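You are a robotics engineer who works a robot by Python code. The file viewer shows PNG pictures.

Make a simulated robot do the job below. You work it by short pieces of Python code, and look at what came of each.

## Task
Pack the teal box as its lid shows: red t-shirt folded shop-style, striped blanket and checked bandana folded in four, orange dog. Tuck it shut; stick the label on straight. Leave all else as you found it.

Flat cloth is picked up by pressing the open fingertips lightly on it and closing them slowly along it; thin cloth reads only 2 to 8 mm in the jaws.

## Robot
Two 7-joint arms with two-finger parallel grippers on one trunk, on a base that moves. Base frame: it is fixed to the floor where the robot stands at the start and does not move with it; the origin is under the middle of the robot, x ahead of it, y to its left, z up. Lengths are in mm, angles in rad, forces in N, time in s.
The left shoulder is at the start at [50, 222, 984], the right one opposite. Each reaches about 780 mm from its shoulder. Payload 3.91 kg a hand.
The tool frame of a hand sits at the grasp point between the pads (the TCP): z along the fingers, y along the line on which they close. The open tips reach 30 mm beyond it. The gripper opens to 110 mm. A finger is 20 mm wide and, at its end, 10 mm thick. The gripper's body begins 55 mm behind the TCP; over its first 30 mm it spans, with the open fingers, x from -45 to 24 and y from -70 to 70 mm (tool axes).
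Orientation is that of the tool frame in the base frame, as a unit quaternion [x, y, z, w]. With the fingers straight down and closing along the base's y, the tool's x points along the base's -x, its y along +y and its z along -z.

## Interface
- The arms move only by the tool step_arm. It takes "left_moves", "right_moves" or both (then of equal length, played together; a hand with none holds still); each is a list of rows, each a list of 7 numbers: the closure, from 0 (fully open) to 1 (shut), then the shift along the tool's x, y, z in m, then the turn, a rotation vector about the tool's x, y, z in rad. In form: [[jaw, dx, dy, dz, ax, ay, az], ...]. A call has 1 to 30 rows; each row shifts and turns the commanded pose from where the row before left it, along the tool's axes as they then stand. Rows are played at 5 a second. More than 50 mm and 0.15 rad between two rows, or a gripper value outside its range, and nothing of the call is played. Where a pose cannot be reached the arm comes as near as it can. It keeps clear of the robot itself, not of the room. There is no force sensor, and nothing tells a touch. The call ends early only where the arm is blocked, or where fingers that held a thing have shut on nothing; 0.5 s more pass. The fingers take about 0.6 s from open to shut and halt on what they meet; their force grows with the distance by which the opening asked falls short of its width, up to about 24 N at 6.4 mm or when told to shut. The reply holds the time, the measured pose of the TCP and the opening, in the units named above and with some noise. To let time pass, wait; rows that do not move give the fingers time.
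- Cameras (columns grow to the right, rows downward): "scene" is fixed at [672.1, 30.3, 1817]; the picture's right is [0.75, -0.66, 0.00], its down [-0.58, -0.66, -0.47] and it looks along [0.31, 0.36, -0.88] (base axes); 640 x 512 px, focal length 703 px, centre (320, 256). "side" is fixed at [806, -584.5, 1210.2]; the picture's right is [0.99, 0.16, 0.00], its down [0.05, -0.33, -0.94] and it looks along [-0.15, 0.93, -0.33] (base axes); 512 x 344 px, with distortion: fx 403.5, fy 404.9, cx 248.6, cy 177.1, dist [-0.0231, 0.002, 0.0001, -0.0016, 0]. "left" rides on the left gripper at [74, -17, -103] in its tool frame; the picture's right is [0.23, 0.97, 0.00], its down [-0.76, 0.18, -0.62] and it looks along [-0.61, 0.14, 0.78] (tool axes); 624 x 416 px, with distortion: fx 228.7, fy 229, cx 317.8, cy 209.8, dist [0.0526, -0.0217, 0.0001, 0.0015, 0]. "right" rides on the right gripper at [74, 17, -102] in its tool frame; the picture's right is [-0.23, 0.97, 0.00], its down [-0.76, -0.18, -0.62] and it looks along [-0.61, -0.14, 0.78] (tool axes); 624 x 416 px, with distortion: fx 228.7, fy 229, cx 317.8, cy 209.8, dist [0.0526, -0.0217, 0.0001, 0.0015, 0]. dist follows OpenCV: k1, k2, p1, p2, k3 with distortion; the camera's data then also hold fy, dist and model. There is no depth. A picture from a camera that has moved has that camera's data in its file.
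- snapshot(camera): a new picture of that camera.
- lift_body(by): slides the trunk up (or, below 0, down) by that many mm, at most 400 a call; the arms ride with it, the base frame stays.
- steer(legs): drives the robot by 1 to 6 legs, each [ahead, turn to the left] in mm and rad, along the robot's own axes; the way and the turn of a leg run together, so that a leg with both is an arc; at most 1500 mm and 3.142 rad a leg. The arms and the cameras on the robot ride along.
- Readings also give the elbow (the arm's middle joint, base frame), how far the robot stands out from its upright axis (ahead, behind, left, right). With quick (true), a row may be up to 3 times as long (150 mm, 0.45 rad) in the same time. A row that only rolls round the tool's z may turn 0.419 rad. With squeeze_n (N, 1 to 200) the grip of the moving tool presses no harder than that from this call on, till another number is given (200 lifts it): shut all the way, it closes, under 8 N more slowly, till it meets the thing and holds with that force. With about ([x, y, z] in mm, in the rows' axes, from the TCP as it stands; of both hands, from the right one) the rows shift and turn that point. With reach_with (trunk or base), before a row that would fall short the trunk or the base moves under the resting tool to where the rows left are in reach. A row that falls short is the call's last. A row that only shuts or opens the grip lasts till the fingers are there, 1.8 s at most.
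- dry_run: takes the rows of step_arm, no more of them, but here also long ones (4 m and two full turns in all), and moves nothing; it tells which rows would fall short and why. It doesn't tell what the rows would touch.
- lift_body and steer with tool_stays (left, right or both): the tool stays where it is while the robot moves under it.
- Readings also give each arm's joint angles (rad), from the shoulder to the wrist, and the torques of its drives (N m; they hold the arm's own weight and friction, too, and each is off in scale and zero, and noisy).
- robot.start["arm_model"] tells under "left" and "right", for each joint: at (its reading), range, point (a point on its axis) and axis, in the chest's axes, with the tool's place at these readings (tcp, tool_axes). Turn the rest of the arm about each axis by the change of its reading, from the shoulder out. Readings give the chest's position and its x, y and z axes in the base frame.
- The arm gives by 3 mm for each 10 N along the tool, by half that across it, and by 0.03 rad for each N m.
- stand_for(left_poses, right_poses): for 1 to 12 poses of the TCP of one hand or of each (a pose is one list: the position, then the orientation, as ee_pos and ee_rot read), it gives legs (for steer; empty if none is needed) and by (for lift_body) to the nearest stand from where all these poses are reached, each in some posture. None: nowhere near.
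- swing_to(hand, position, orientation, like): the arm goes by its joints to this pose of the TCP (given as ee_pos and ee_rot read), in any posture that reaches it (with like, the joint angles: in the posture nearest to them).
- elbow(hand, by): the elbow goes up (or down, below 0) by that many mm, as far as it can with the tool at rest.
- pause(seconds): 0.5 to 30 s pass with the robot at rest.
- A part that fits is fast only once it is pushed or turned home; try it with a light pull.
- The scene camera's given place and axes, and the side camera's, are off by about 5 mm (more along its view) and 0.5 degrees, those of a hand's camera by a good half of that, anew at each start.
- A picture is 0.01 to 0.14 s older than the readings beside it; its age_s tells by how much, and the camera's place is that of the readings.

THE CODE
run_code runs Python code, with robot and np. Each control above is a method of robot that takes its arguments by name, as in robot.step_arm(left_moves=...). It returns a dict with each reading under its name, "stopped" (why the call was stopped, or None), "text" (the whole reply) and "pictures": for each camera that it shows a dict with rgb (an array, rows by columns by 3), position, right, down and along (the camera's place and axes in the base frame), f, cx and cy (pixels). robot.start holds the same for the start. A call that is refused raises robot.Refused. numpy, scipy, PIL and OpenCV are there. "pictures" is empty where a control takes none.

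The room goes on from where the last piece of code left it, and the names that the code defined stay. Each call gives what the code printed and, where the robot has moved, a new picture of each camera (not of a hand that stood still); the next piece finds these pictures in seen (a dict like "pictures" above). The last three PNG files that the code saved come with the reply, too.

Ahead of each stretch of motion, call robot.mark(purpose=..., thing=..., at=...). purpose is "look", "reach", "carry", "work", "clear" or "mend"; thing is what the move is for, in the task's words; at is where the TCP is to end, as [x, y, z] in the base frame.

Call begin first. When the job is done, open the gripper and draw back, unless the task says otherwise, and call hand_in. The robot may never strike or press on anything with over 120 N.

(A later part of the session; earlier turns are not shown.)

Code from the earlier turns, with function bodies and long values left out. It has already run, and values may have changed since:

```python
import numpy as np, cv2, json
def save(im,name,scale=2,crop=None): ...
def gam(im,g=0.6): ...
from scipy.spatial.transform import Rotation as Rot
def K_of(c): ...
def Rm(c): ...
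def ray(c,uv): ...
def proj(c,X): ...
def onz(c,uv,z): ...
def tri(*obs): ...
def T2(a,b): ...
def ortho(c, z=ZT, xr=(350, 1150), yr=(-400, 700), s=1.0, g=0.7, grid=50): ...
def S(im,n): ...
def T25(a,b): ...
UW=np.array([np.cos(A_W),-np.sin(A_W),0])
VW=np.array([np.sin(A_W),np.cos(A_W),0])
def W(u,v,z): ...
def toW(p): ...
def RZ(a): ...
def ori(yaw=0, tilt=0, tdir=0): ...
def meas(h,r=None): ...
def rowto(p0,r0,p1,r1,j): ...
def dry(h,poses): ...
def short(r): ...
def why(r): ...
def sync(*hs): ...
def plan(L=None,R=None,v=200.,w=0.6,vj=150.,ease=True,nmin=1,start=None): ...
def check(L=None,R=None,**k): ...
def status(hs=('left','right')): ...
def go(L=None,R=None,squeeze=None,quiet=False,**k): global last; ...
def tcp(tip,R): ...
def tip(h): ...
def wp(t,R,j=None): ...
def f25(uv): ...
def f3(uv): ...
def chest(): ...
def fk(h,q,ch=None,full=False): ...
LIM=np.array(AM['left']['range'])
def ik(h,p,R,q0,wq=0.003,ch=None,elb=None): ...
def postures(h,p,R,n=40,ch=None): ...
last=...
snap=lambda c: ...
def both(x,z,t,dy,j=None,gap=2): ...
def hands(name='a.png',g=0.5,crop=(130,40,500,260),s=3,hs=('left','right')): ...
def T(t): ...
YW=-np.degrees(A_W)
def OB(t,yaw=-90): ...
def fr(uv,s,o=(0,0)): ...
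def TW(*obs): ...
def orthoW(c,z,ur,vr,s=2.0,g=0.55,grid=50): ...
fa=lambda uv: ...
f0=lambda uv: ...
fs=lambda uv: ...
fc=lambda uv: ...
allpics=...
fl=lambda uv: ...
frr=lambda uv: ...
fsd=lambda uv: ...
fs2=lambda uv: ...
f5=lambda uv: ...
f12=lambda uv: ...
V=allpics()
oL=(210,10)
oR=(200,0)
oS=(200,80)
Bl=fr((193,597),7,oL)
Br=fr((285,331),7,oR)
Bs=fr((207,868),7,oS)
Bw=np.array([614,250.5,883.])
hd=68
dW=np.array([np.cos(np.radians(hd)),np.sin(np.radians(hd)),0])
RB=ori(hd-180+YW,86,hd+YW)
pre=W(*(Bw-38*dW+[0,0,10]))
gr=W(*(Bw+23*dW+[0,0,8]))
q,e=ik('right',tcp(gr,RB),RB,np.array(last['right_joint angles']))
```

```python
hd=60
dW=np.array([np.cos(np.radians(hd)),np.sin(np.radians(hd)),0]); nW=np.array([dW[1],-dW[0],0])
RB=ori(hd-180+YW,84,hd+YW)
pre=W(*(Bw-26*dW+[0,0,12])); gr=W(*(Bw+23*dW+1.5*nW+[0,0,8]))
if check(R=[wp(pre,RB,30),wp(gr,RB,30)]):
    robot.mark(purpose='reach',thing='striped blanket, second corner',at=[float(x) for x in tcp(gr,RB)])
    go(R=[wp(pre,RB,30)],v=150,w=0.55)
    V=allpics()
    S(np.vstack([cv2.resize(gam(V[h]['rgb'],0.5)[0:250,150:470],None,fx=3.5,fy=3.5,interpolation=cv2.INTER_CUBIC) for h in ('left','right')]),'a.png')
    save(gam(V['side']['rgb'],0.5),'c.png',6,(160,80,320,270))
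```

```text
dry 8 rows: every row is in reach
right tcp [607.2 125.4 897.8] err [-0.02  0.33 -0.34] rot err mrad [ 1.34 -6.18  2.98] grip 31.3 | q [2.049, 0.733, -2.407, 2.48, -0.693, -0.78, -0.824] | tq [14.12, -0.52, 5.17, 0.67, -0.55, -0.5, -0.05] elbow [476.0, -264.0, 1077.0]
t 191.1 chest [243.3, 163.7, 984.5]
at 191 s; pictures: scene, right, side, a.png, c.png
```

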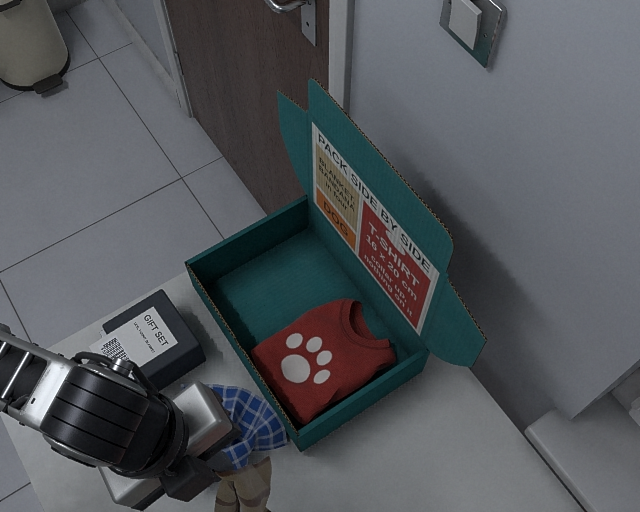

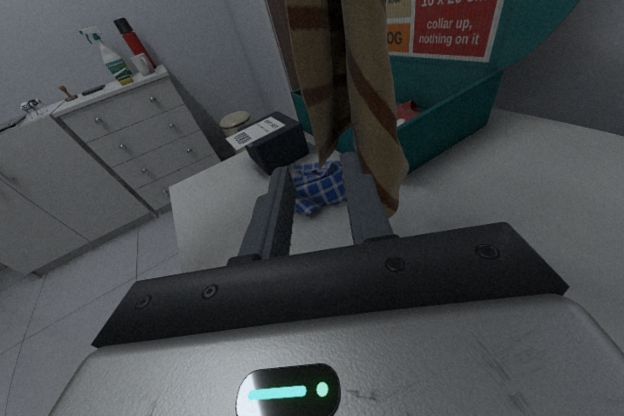

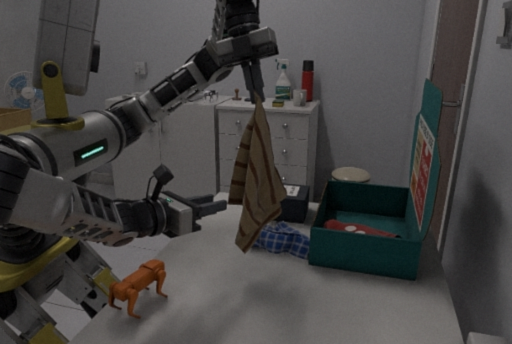

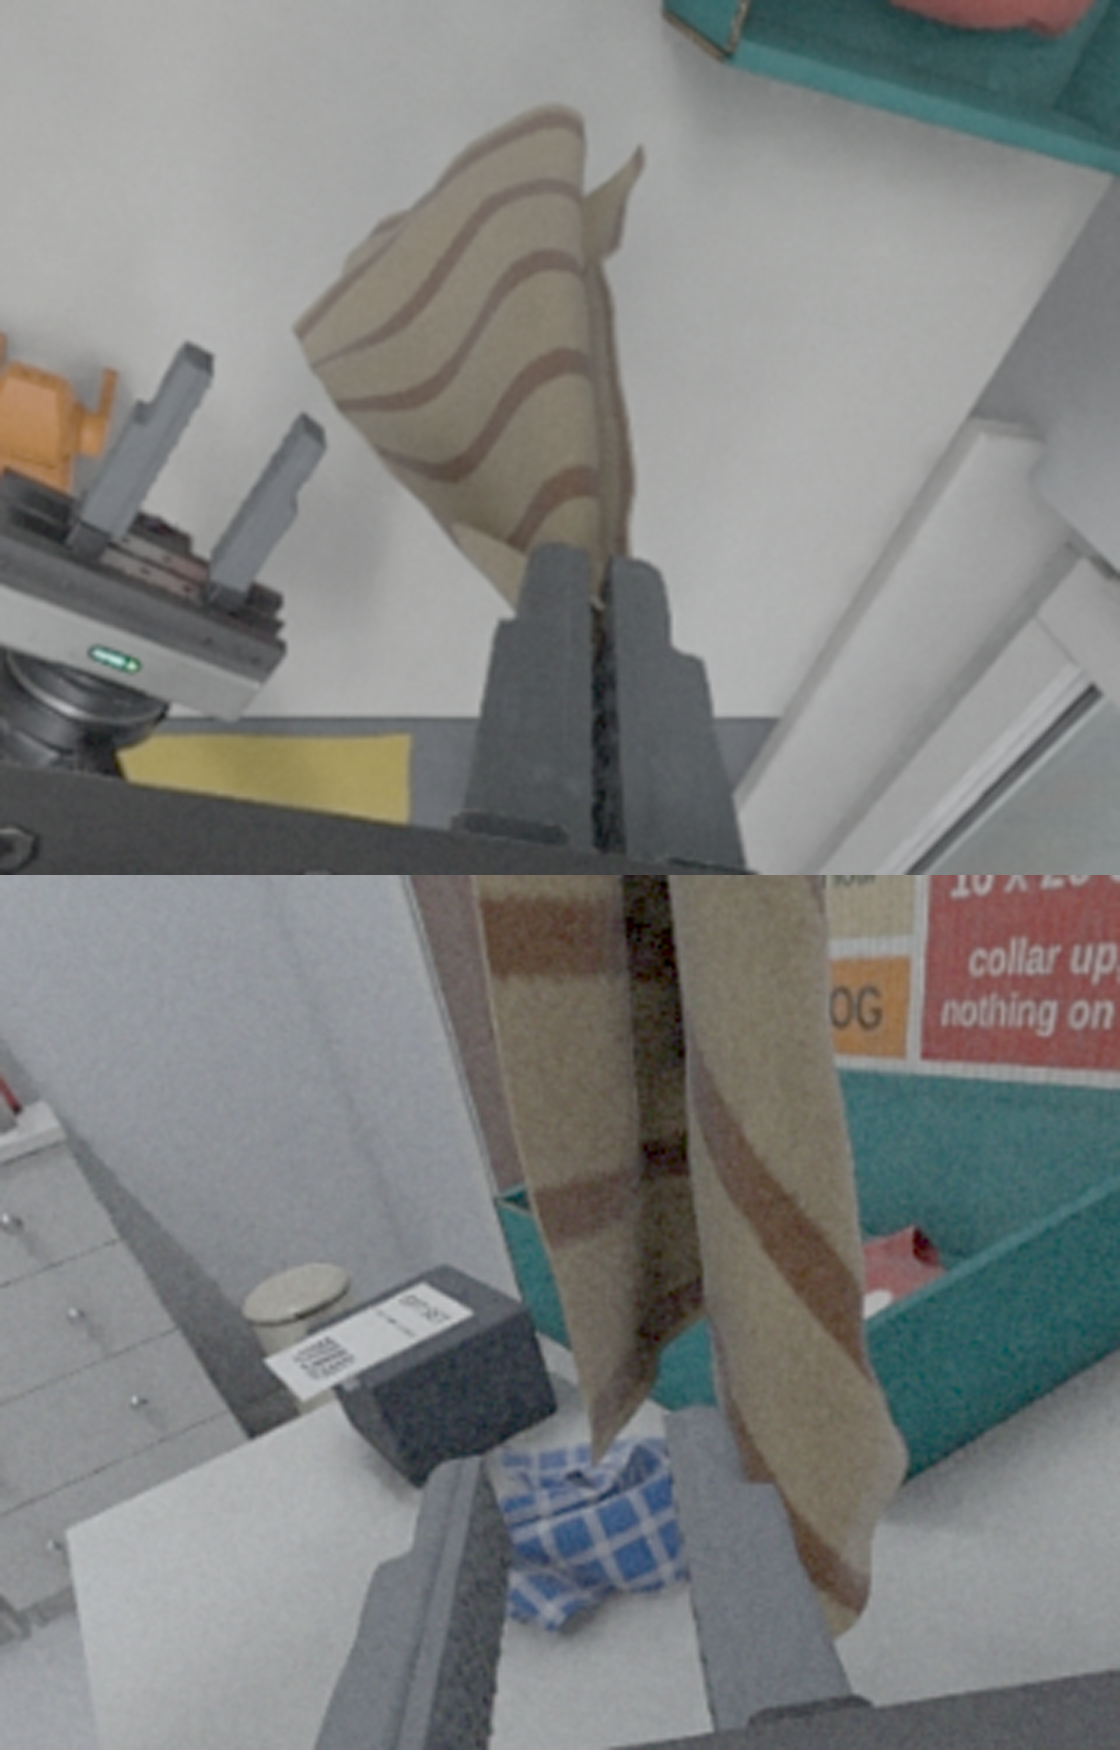

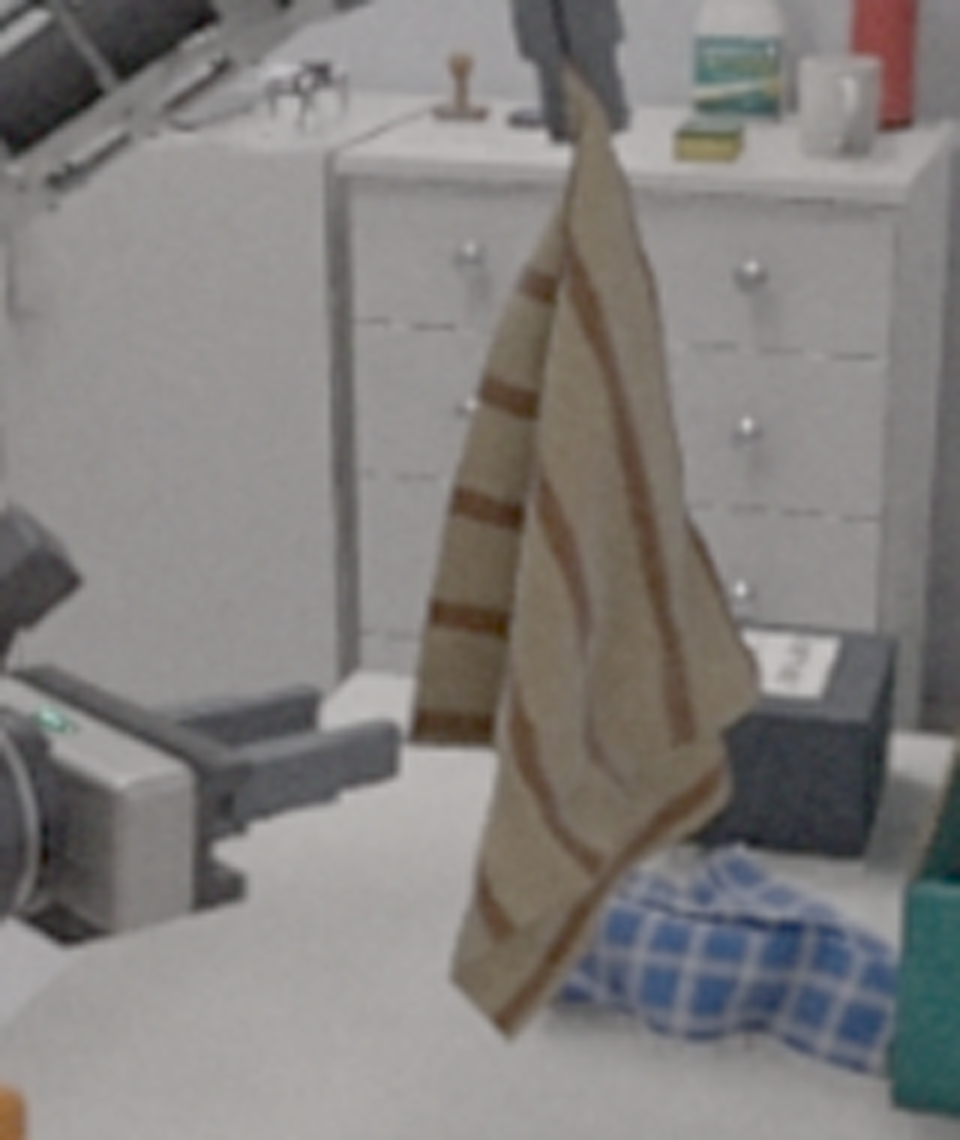

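```python
Bl=fr((295,330),3.5,(150,0));Br=fr((595,1463-875),3.5,(150,0));Bs=fr((412,743),6,(160,80))
X,e=tri((V['left'],Bl),(V['side'],Bs),(V['right'],Br)); print(toW(X),e)
p,r=meas('right'); print('in tool',r.inv().apply(X-p))
X2,e=tri((V['left'],Bl),(V['right'],Br)); print(toW(X2),e,r.inv().apply(X2-p))
print('in grasp tool',RB.inv().apply(X-tcp(gr,RB)))
```

```text
[612.73 250.   882.1 ] [0.7, 1.5, 1.1]
in tool [-10.18  -0.54  55.81]
[613.25 250.67 882.9 ] [0.2, 0.2] [-9.3  -0.42 56.57]
in grasp tool [-11.37  -2.35   6.99]
at 191 s; pictures: none, as the robot has not moved
```

```python
gr=W(*(Bw+23*dW+1.0*nW+[0,0,6]))
go(R=[wp(gr,RB,30),(None,None,0)],v=90,vj=70)
V=allpics()
S(np.vstack([cv2.resize(gam(V[h]['rgb'],0.5)[0:250,150:470],None,fx=3,fy=3,interpolation=cv2.INTER_CUBIC) for h in ('left','right')]),'a.png')
save(gam(V['side']['rgb'],0.5),'c.png',6,(160,80,320,270))
```

```text
right tcp [638.1 164.  892.3] err [0.33 0.61 0.16] rot err mrad [ 5.8  -5.47  4.71] grip 1.9 | q [1.906, 0.614, -2.231, 2.334, -0.572, -0.757, -0.902] | tq [15.4, -0.26, 5.75, 0.13, -0.49, -0.51, -0.07] elbow [509.0, -236.0, 1056.0]
t 192.9 chest [243.3, 163.7, 984.3]
at 193 s; pictures: scene, right, side, a.png, c.png
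```

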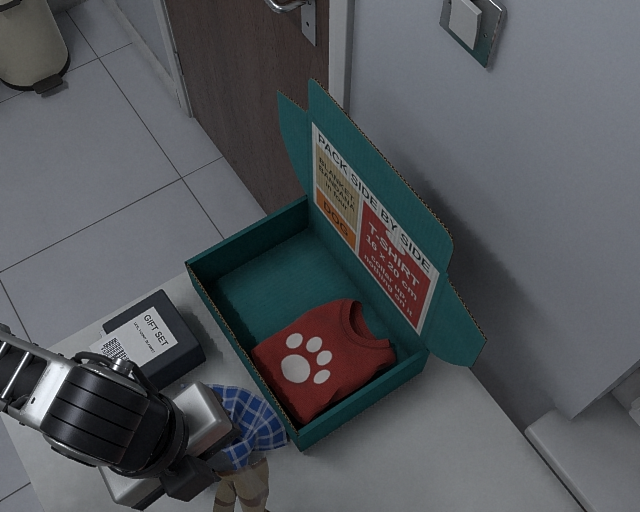

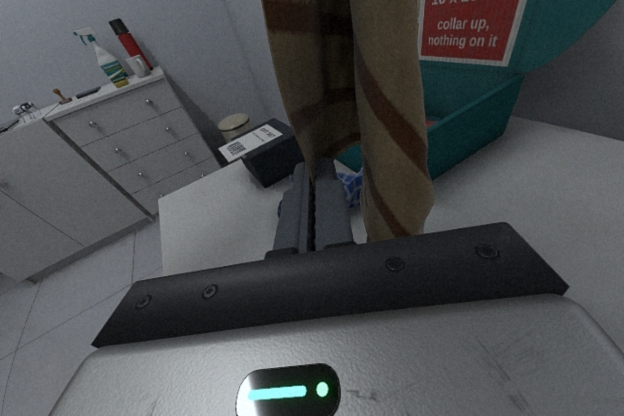

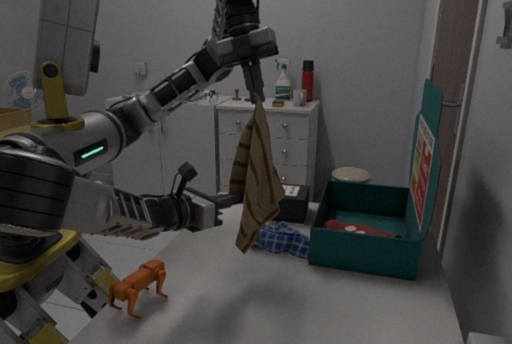

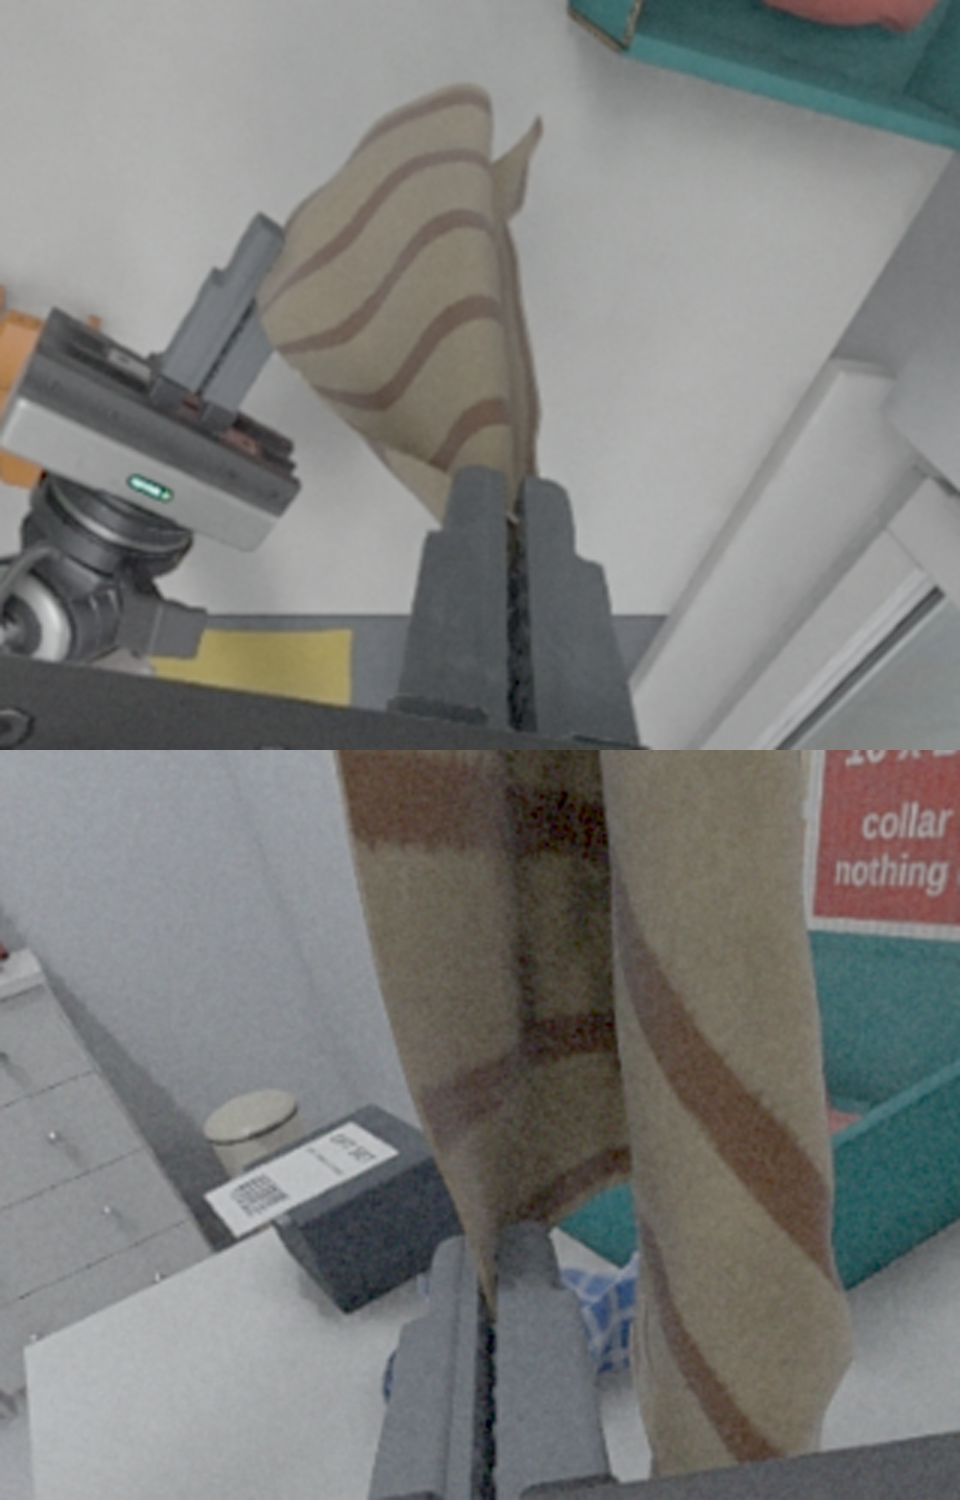

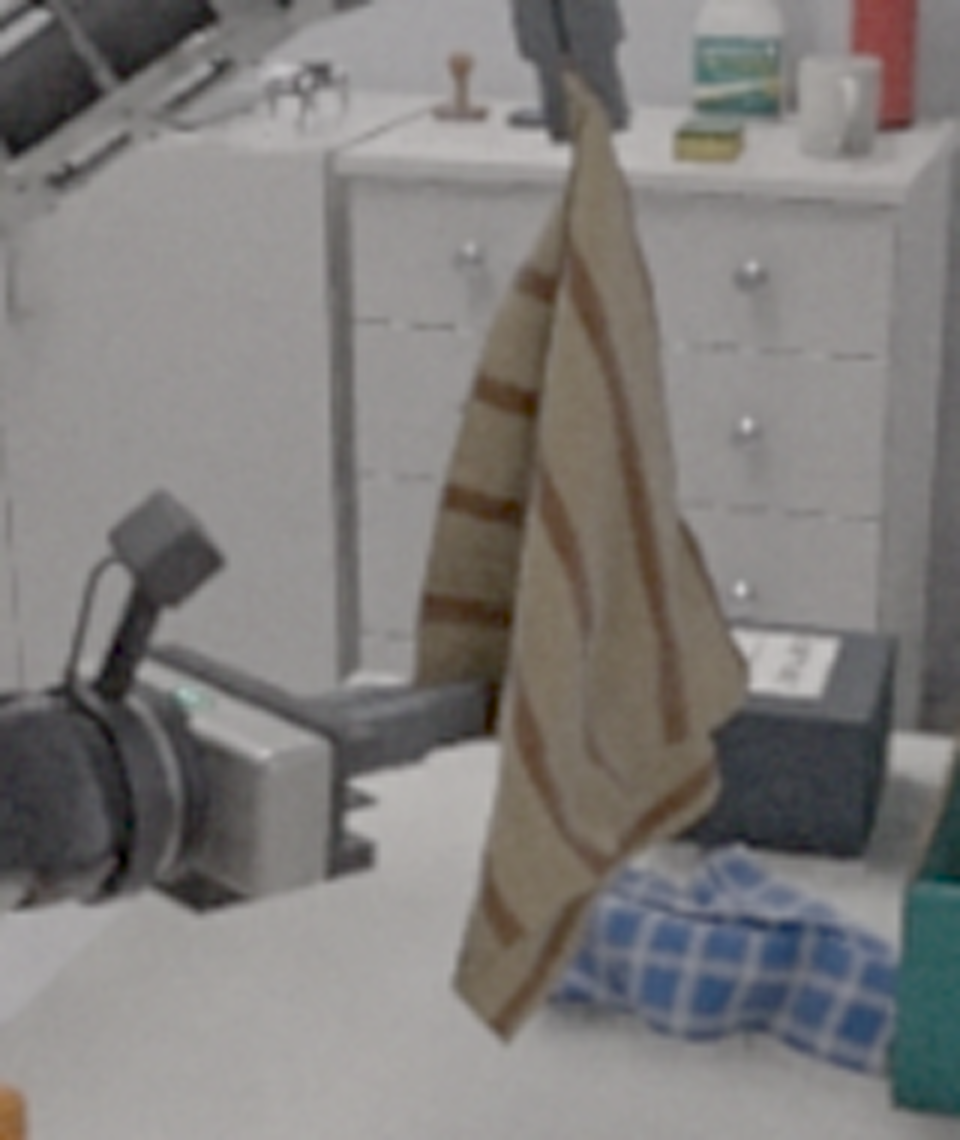

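```python
def LH(ti,tf=0,yaw=90): # left hand, camera inward, leaning inward by ti, forward by tf
    return Rot.from_rotvec(-VW*np.radians(tf))*ori(yaw+YW,ti,-90+YW)
def RH(ti,tf=0,yaw=-90):
    return Rot.from_rotvec(-VW*np.radians(tf))*ori(yaw+YW,ti,90+YW)
print(LH(0,30).apply([0,0,1]),RH(30,0).apply([0,0,1]))
Lp=[wp(W(665,294,1060),ori(-45+YW,17,-45)),wp(W(665,288,1035),ori(10+YW,20,-60)),wp(W(665,274,1005),LH(33,0,88))]
Rp=[wp(W(636,205,905),ori(-110+YW,72,70+YW)),wp(W(650,130,945),ori(-100+YW,52,80+YW)),wp(W(665,80,1005),RH(25))]
rows,poses=plan(Lp,Rp,v=150,w=0.7)
d=[np.linalg.norm((a[0]+a[1].apply([0,0,30]))-(b[0]+b[1].apply([0,0,30]))) for a,b in zip(poses['left'],poses['right'])]
print(np.round(d))
print(check(L=Lp,R=Rp,v=150,w=0.7))
```

```text
[ 0.5  -0.06 -0.87] [ 0.06  0.5  -0.87]
[199. 195. 191. 187. 184. 182. 180. 179. 179. 179. 180. 181. 182. 183. 183. 184. 186. 187. 189. 191. 192. 193. 194. 194. 194.]
dry 25 rows: every row is in reach
True
at 193 s; pictures: scene, side
```

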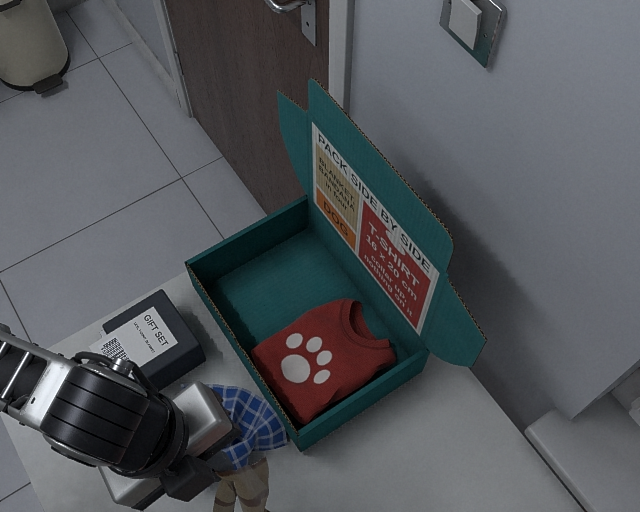

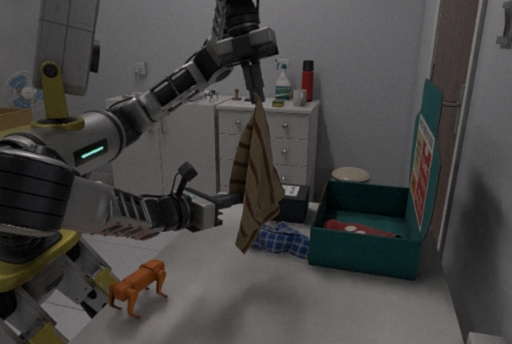

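```python
robot.mark(purpose='work',thing='striped blanket: spread it between the hands',at=[float(x) for x in Lp[-1][0]])
go(L=Lp,R=Rp,v=150,w=0.7)
import time
time.sleep(1.0)
V=allpics()
S(np.vstack([cv2.resize(gam(V[h]['rgb'],0.5)[0:250,130:500],None,fx=3,fy=3,interpolation=cv2.INTER_CUBIC) for h in ('left','right')]),'a.png')
save(gam(V['side']['rgb'],0.5),'c.png',5,(140,80,340,300))
```

```text
left tcp [ 696.1  201.7 1031.3] err [-0.72 -0.68  1.14] rot err mrad [-6.86  3.26  3.54] grip 2.4 | q [2.128, 0.618, -1.702, 1.487, 2.4, -1.365, 2.375] | tq [13.34, 0.24, 6.57, -3.11, -0.12, -0.41, -0.03] elbow [535.0, 523.0, 1116.0]
right tcp [ 667.9  -17.  1032.3] err [-0.23  1.79  0.11] rot err mrad [-0.68  0.13  4.35] grip 1.9 | q [2.505, 0.702, -2.175, 1.581, -0.585, 1.358, -0.843] | tq [16.47, -0.96, 4.87, -3.51, -0.05, -0.01, -0.1] elbow [416.0, -251.0, 1168.0]
t 198.7 chest [243.2, 163.6, 983.7]
at 199 s; pictures: scene, right, left, side, a.png, c.png
```

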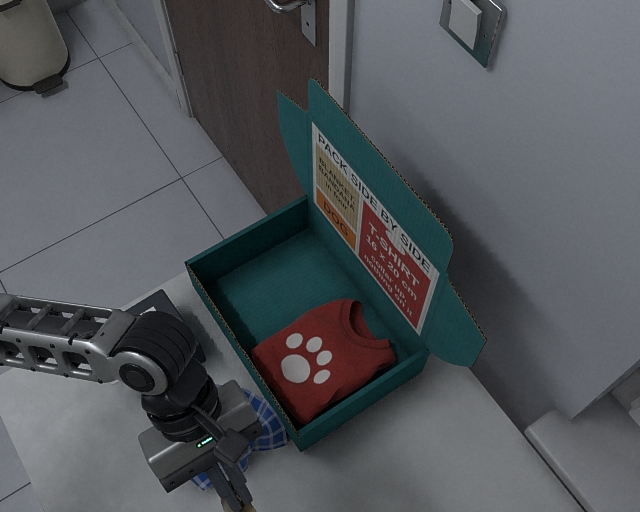

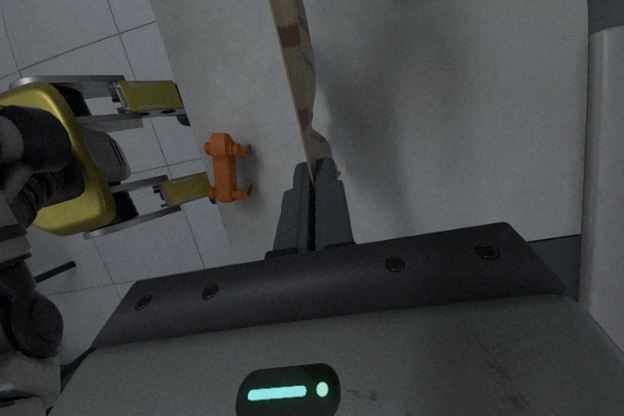

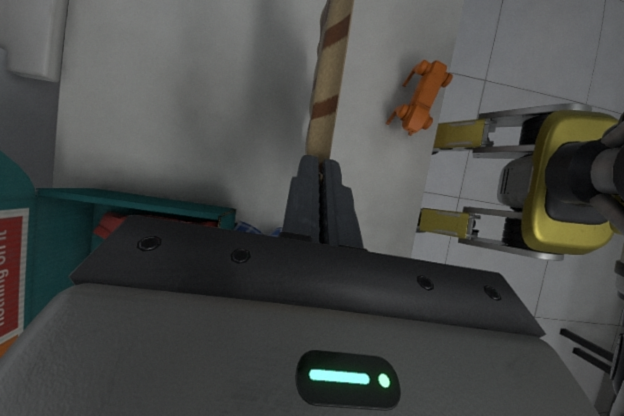

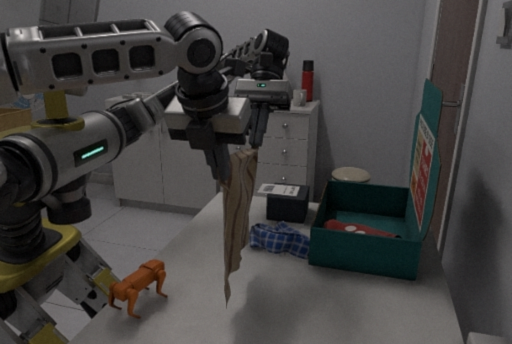

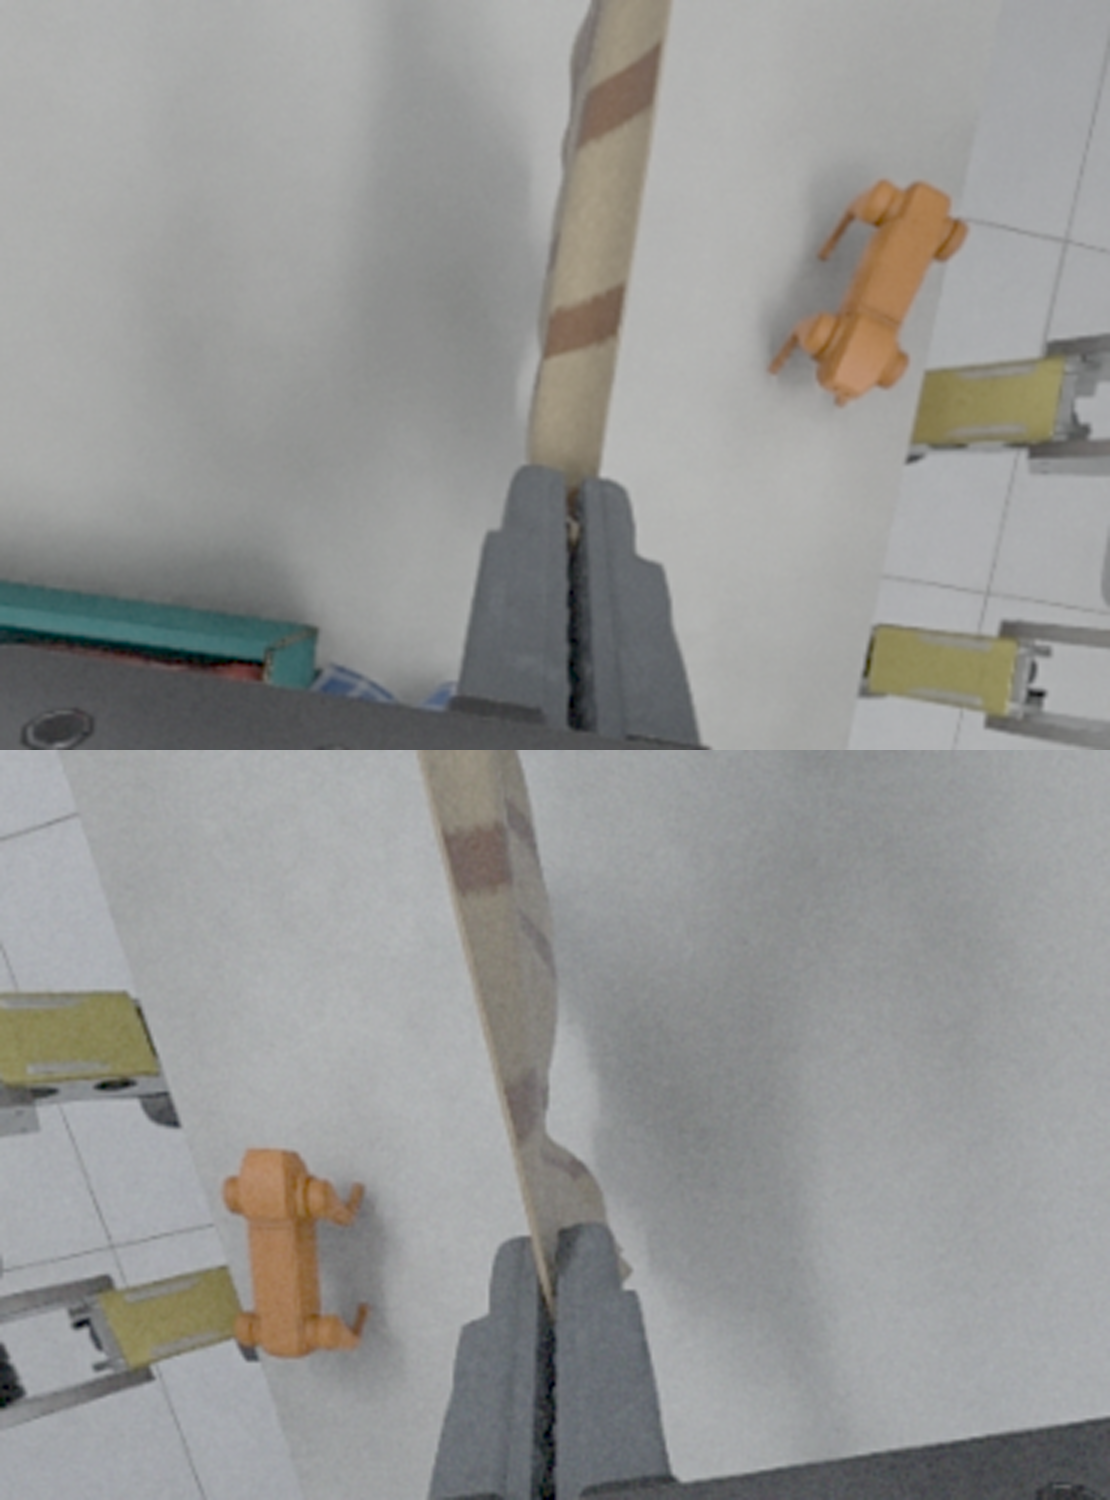

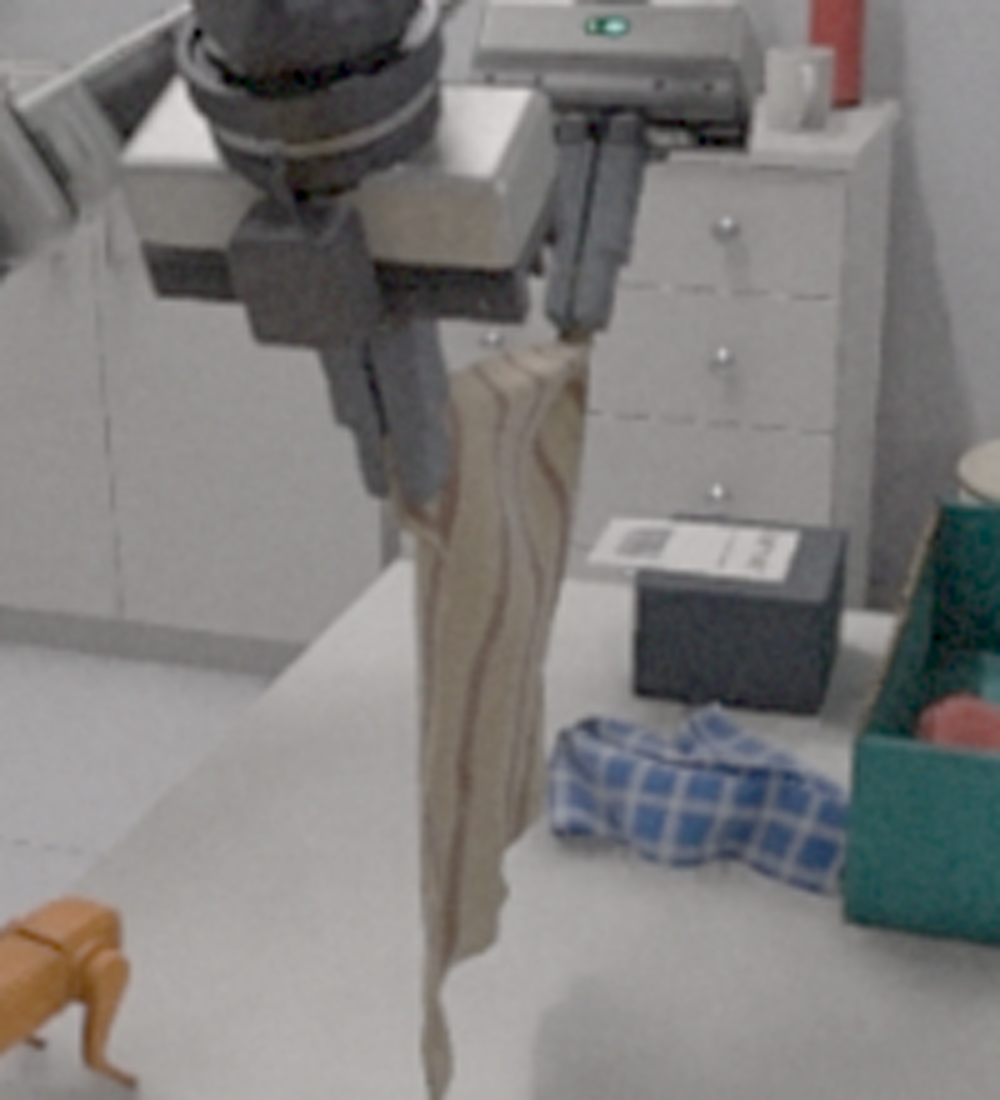

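```python
V=allpics()
save(gam(V['side']['rgb'],0.5),'c.png',7,(195,130,285,320))
def onplane(c,uv,axis,val):
    o,v=ray(c,uv); ow=toW(o); vw=np.array([v@UW,v@VW,v[2]]); t=(val-ow[axis])/vw[axis]; return np.round(ow+t*vw,1)
for uv in [(226.5,308),(248,246),(240,268)]:
    print(uv,[onplane(V['side'],uv,1,vv) for vv in (55,65,280,290)], onplane(V['side'],uv,0,668))
print(proj(V['side'],tip('left')),proj(V['side'],tip('right')))
```

```text
(226.5, 308) [array([675.7,  55. , 778.3]), array([671.9,  65. , 770.1]), array([591.4, 280. , 595.2]), array([587.7, 290. , 587.1])] [668.   75.4 761.6]
(248, 246) [array([713.4,  55. , 901.8]), array([710.4,  65. , 895.9]), array([645.2, 280. , 771. ]), array([642.1, 290. , 765.2])] [668.  204.7 814.8]
(240, 268) [array([700.1,  55. , 860.1]), array([696.8,  65. , 853.5]), array([626.2, 280. , 711.7]), array([622.9, 290. , 705.1])] [668.  152.6 795.7]
[[256.2  143.72]] [[222.91 174.45]]
at 199 s; pictures: c.png
```

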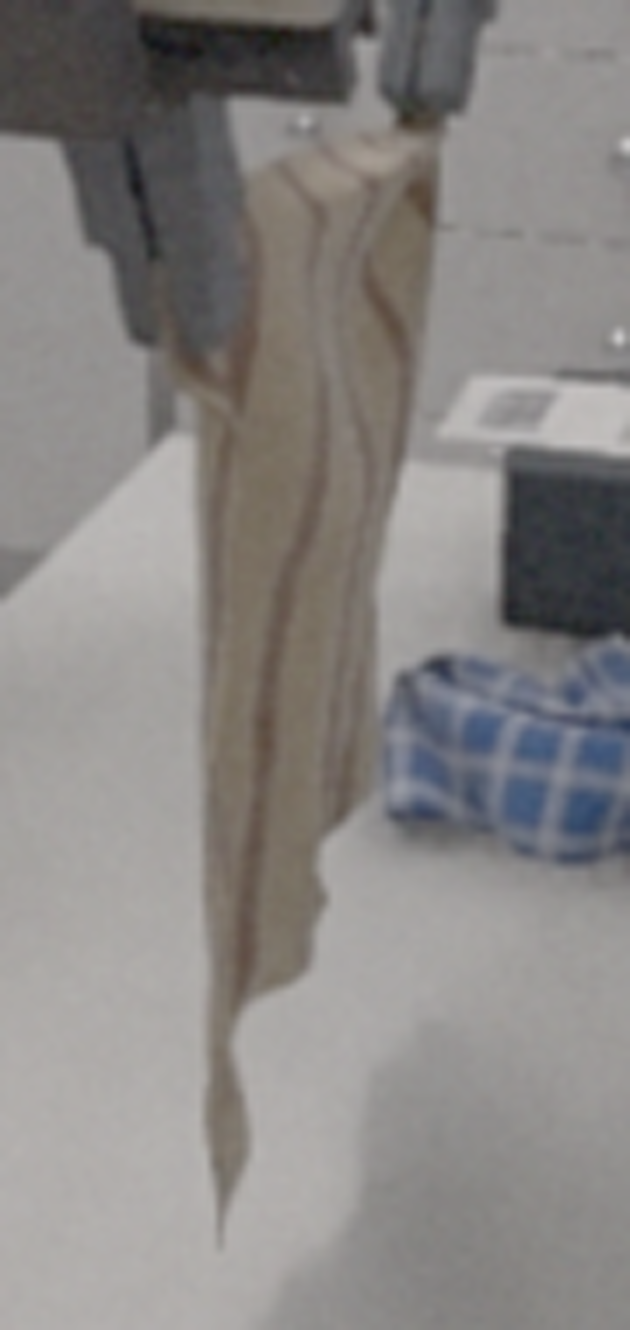

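```python
vl,vr=276,76
path=[(642,962),(655,942),(695,910),(745,862),(790,812)]
Lp=[wp(W(u,vl,z),LH(33,0,88)) for u,z in path]; Rp=[wp(W(u,vr,z),RH(25)) for u,z in path]
if check(L=Lp,R=Rp,v=110):
    robot.mark(purpose='work',thing='striped blanket: lay its lower half on the table',at=[float(x) for x in Lp[-1][0]])
    go(L=Lp,R=Rp,v=110)
    V=allpics()
    S(np.vstack([cv2.resize(gam(V[h]['rgb'],0.5)[0:260,60:560],None,fx=2.4,fy=2.4,interpolation=cv2.INTER_CUBIC) for h in ('left','right')]),'a.png')
    save(gam(V['side']['rgb'],0.5),'c.png',5,(150,160,380,344))
```

```text
dry 14 rows: every row is in reach
left tcp [820.9 188.4 838.2] err [-0.14  0.12  1.04] rot err mrad [-1.11  1.6  -0.47] grip 2.2 | q [1.695, 0.372, -1.787, 0.988, 2.286, -1.223, 1.955] | tq [19.31, 0.87, 6.36, -1.1, 0.06, -0.05, -0.03] elbow [596.0, 453.0, 1016.0]
right tcp [792.  -37.2 839.4] err [0.42 1.63 0.21] rot err mrad [ 2.23 -2.51  2.32] grip 1.9 | q [1.929, 0.553, -2.145, 1.192, -0.733, 1.136, -1.143] | tq [22.56, 0.31, 5.09, -2.17, 0.12, -0.2, -0.05] elbow [517.0, -220.0, 1067.0]
t 202.5 chest [243.2, 163.7, 985.0]
at 203 s; pictures: scene, right, left, side, a.png, c.png
```

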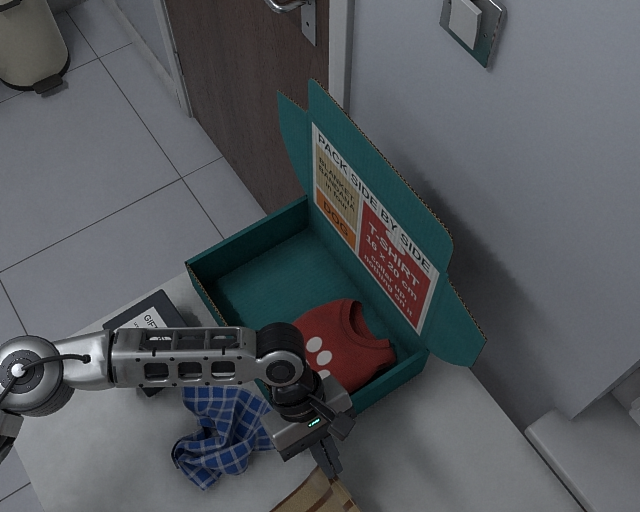

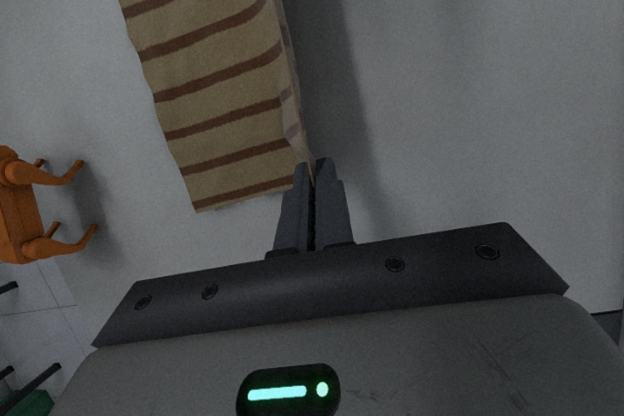

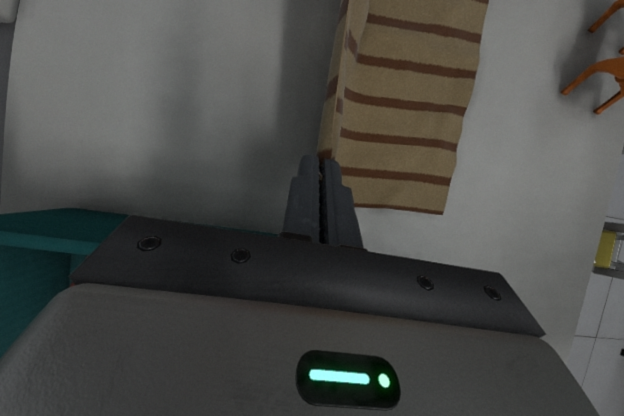

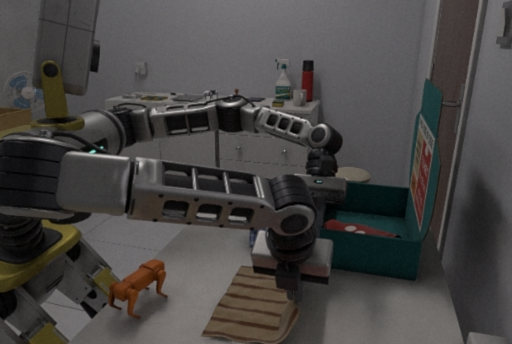

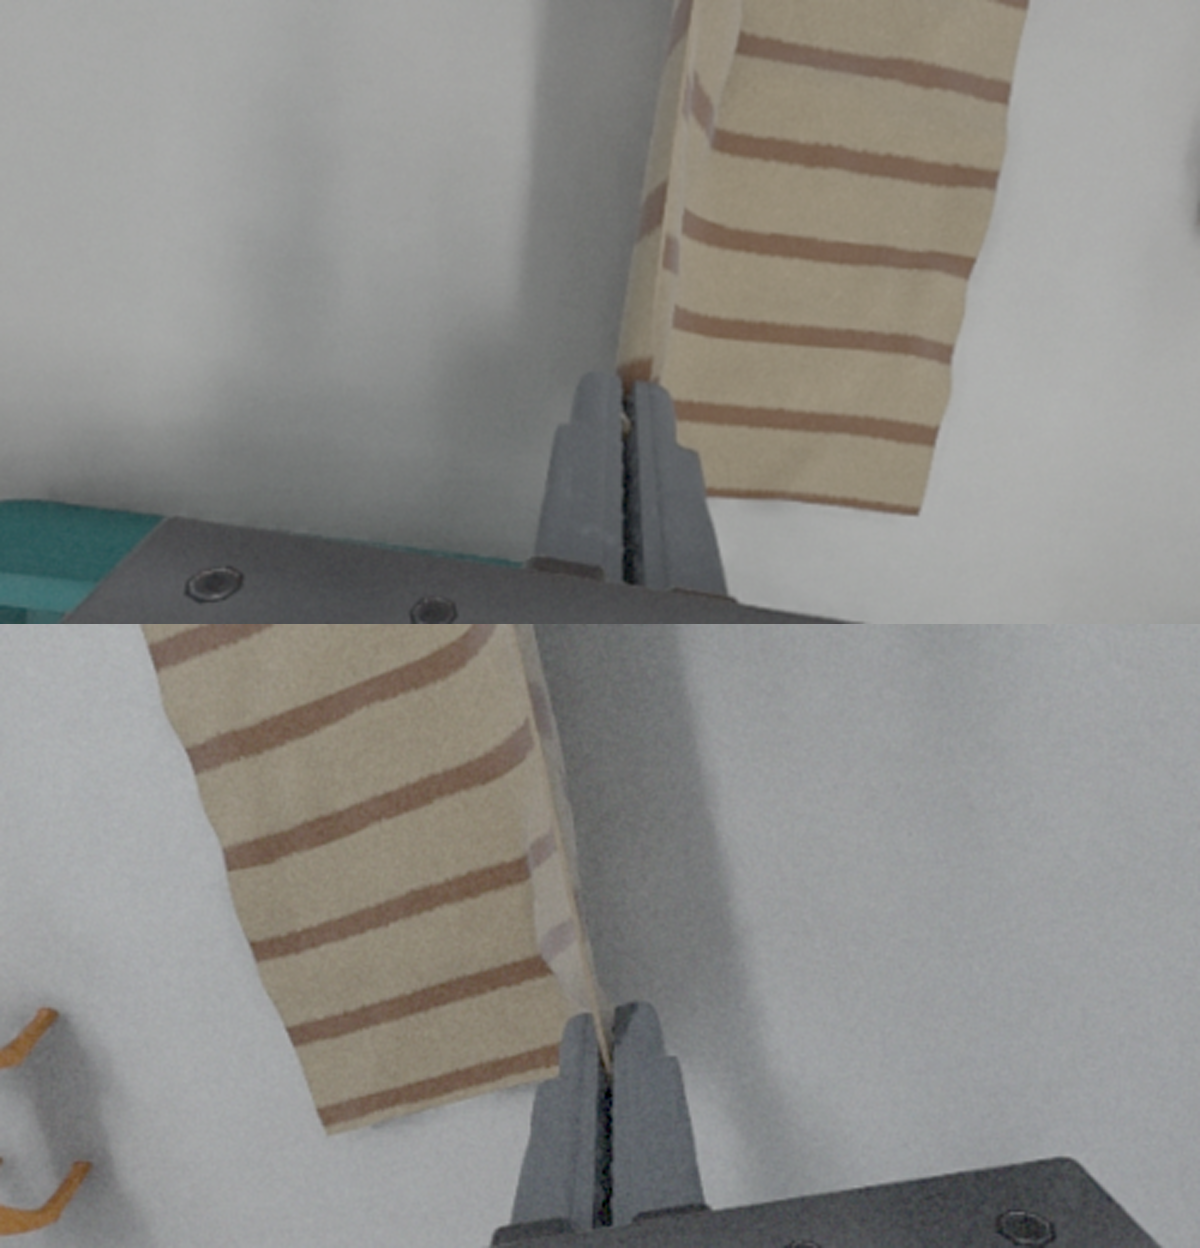

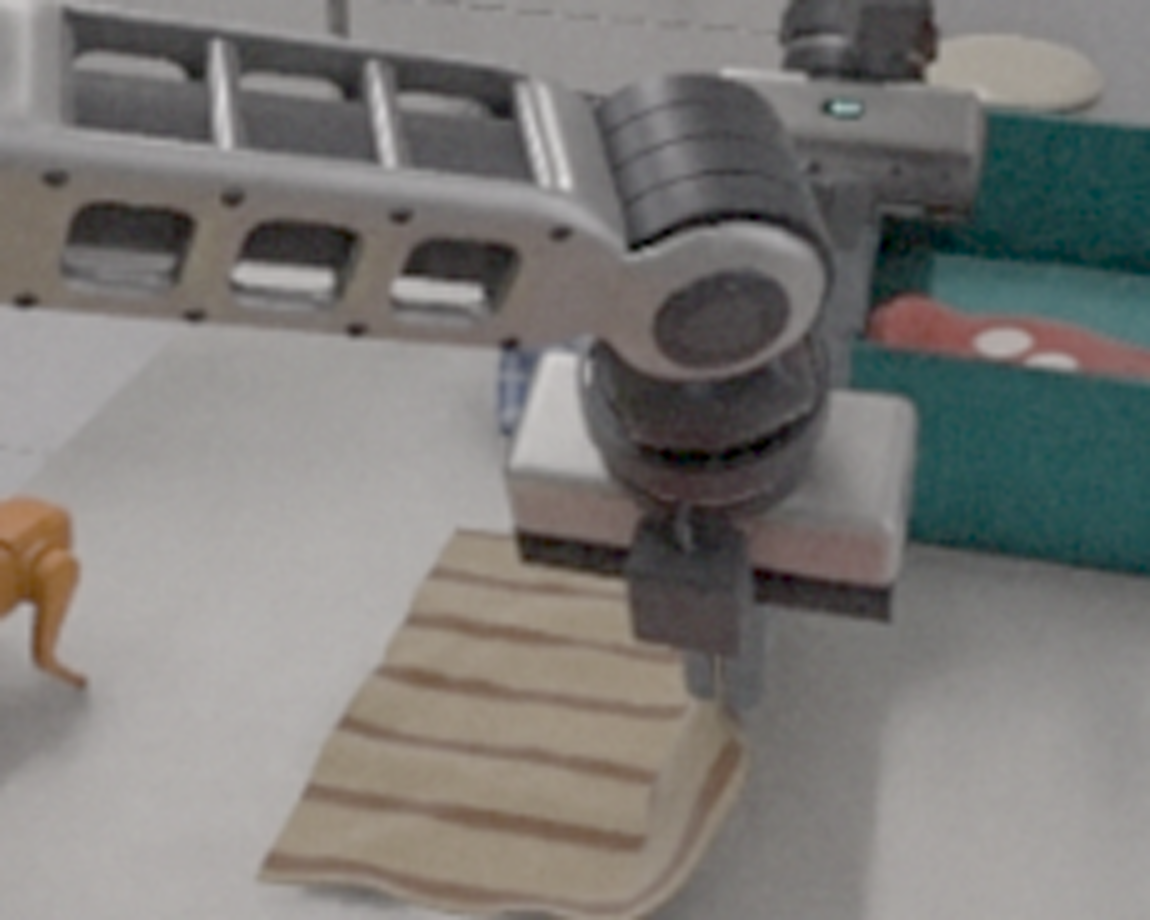

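```python
o=(60,0)
Dl=fr((918,515),2.4,o); Ar=fr((329,1134-624),2.4,o)
print('D',toW(onz(V['left'],Dl,713)),TW((V['left'],Dl),(V['side'],fr((457,530),5,(150,160)))))
print('A',toW(onz(V['right'],Ar,713)),TW((V['right'],Ar),(V['side'],fr((258,880),5,(150,160)))))
S(np.hstack([orthoW(V[h],713,(580,840),(20,340),s=2.5) for h in ('left','right')]),'a.png')
S(orthoW(V['scene'],725,(540,820),(280,600),s=3),'b.png')
Vb=V
```

```text
D [629.71 291.05 713.  ] (array([626.03, 291.25, 710.2 ]), [1.4, 1.4])
A [628.77  53.54 713.  ] (array([627.36,  53.25, 710.6 ]), [0.2, 0.2])
at 203 s; pictures: a.png, b.png
```

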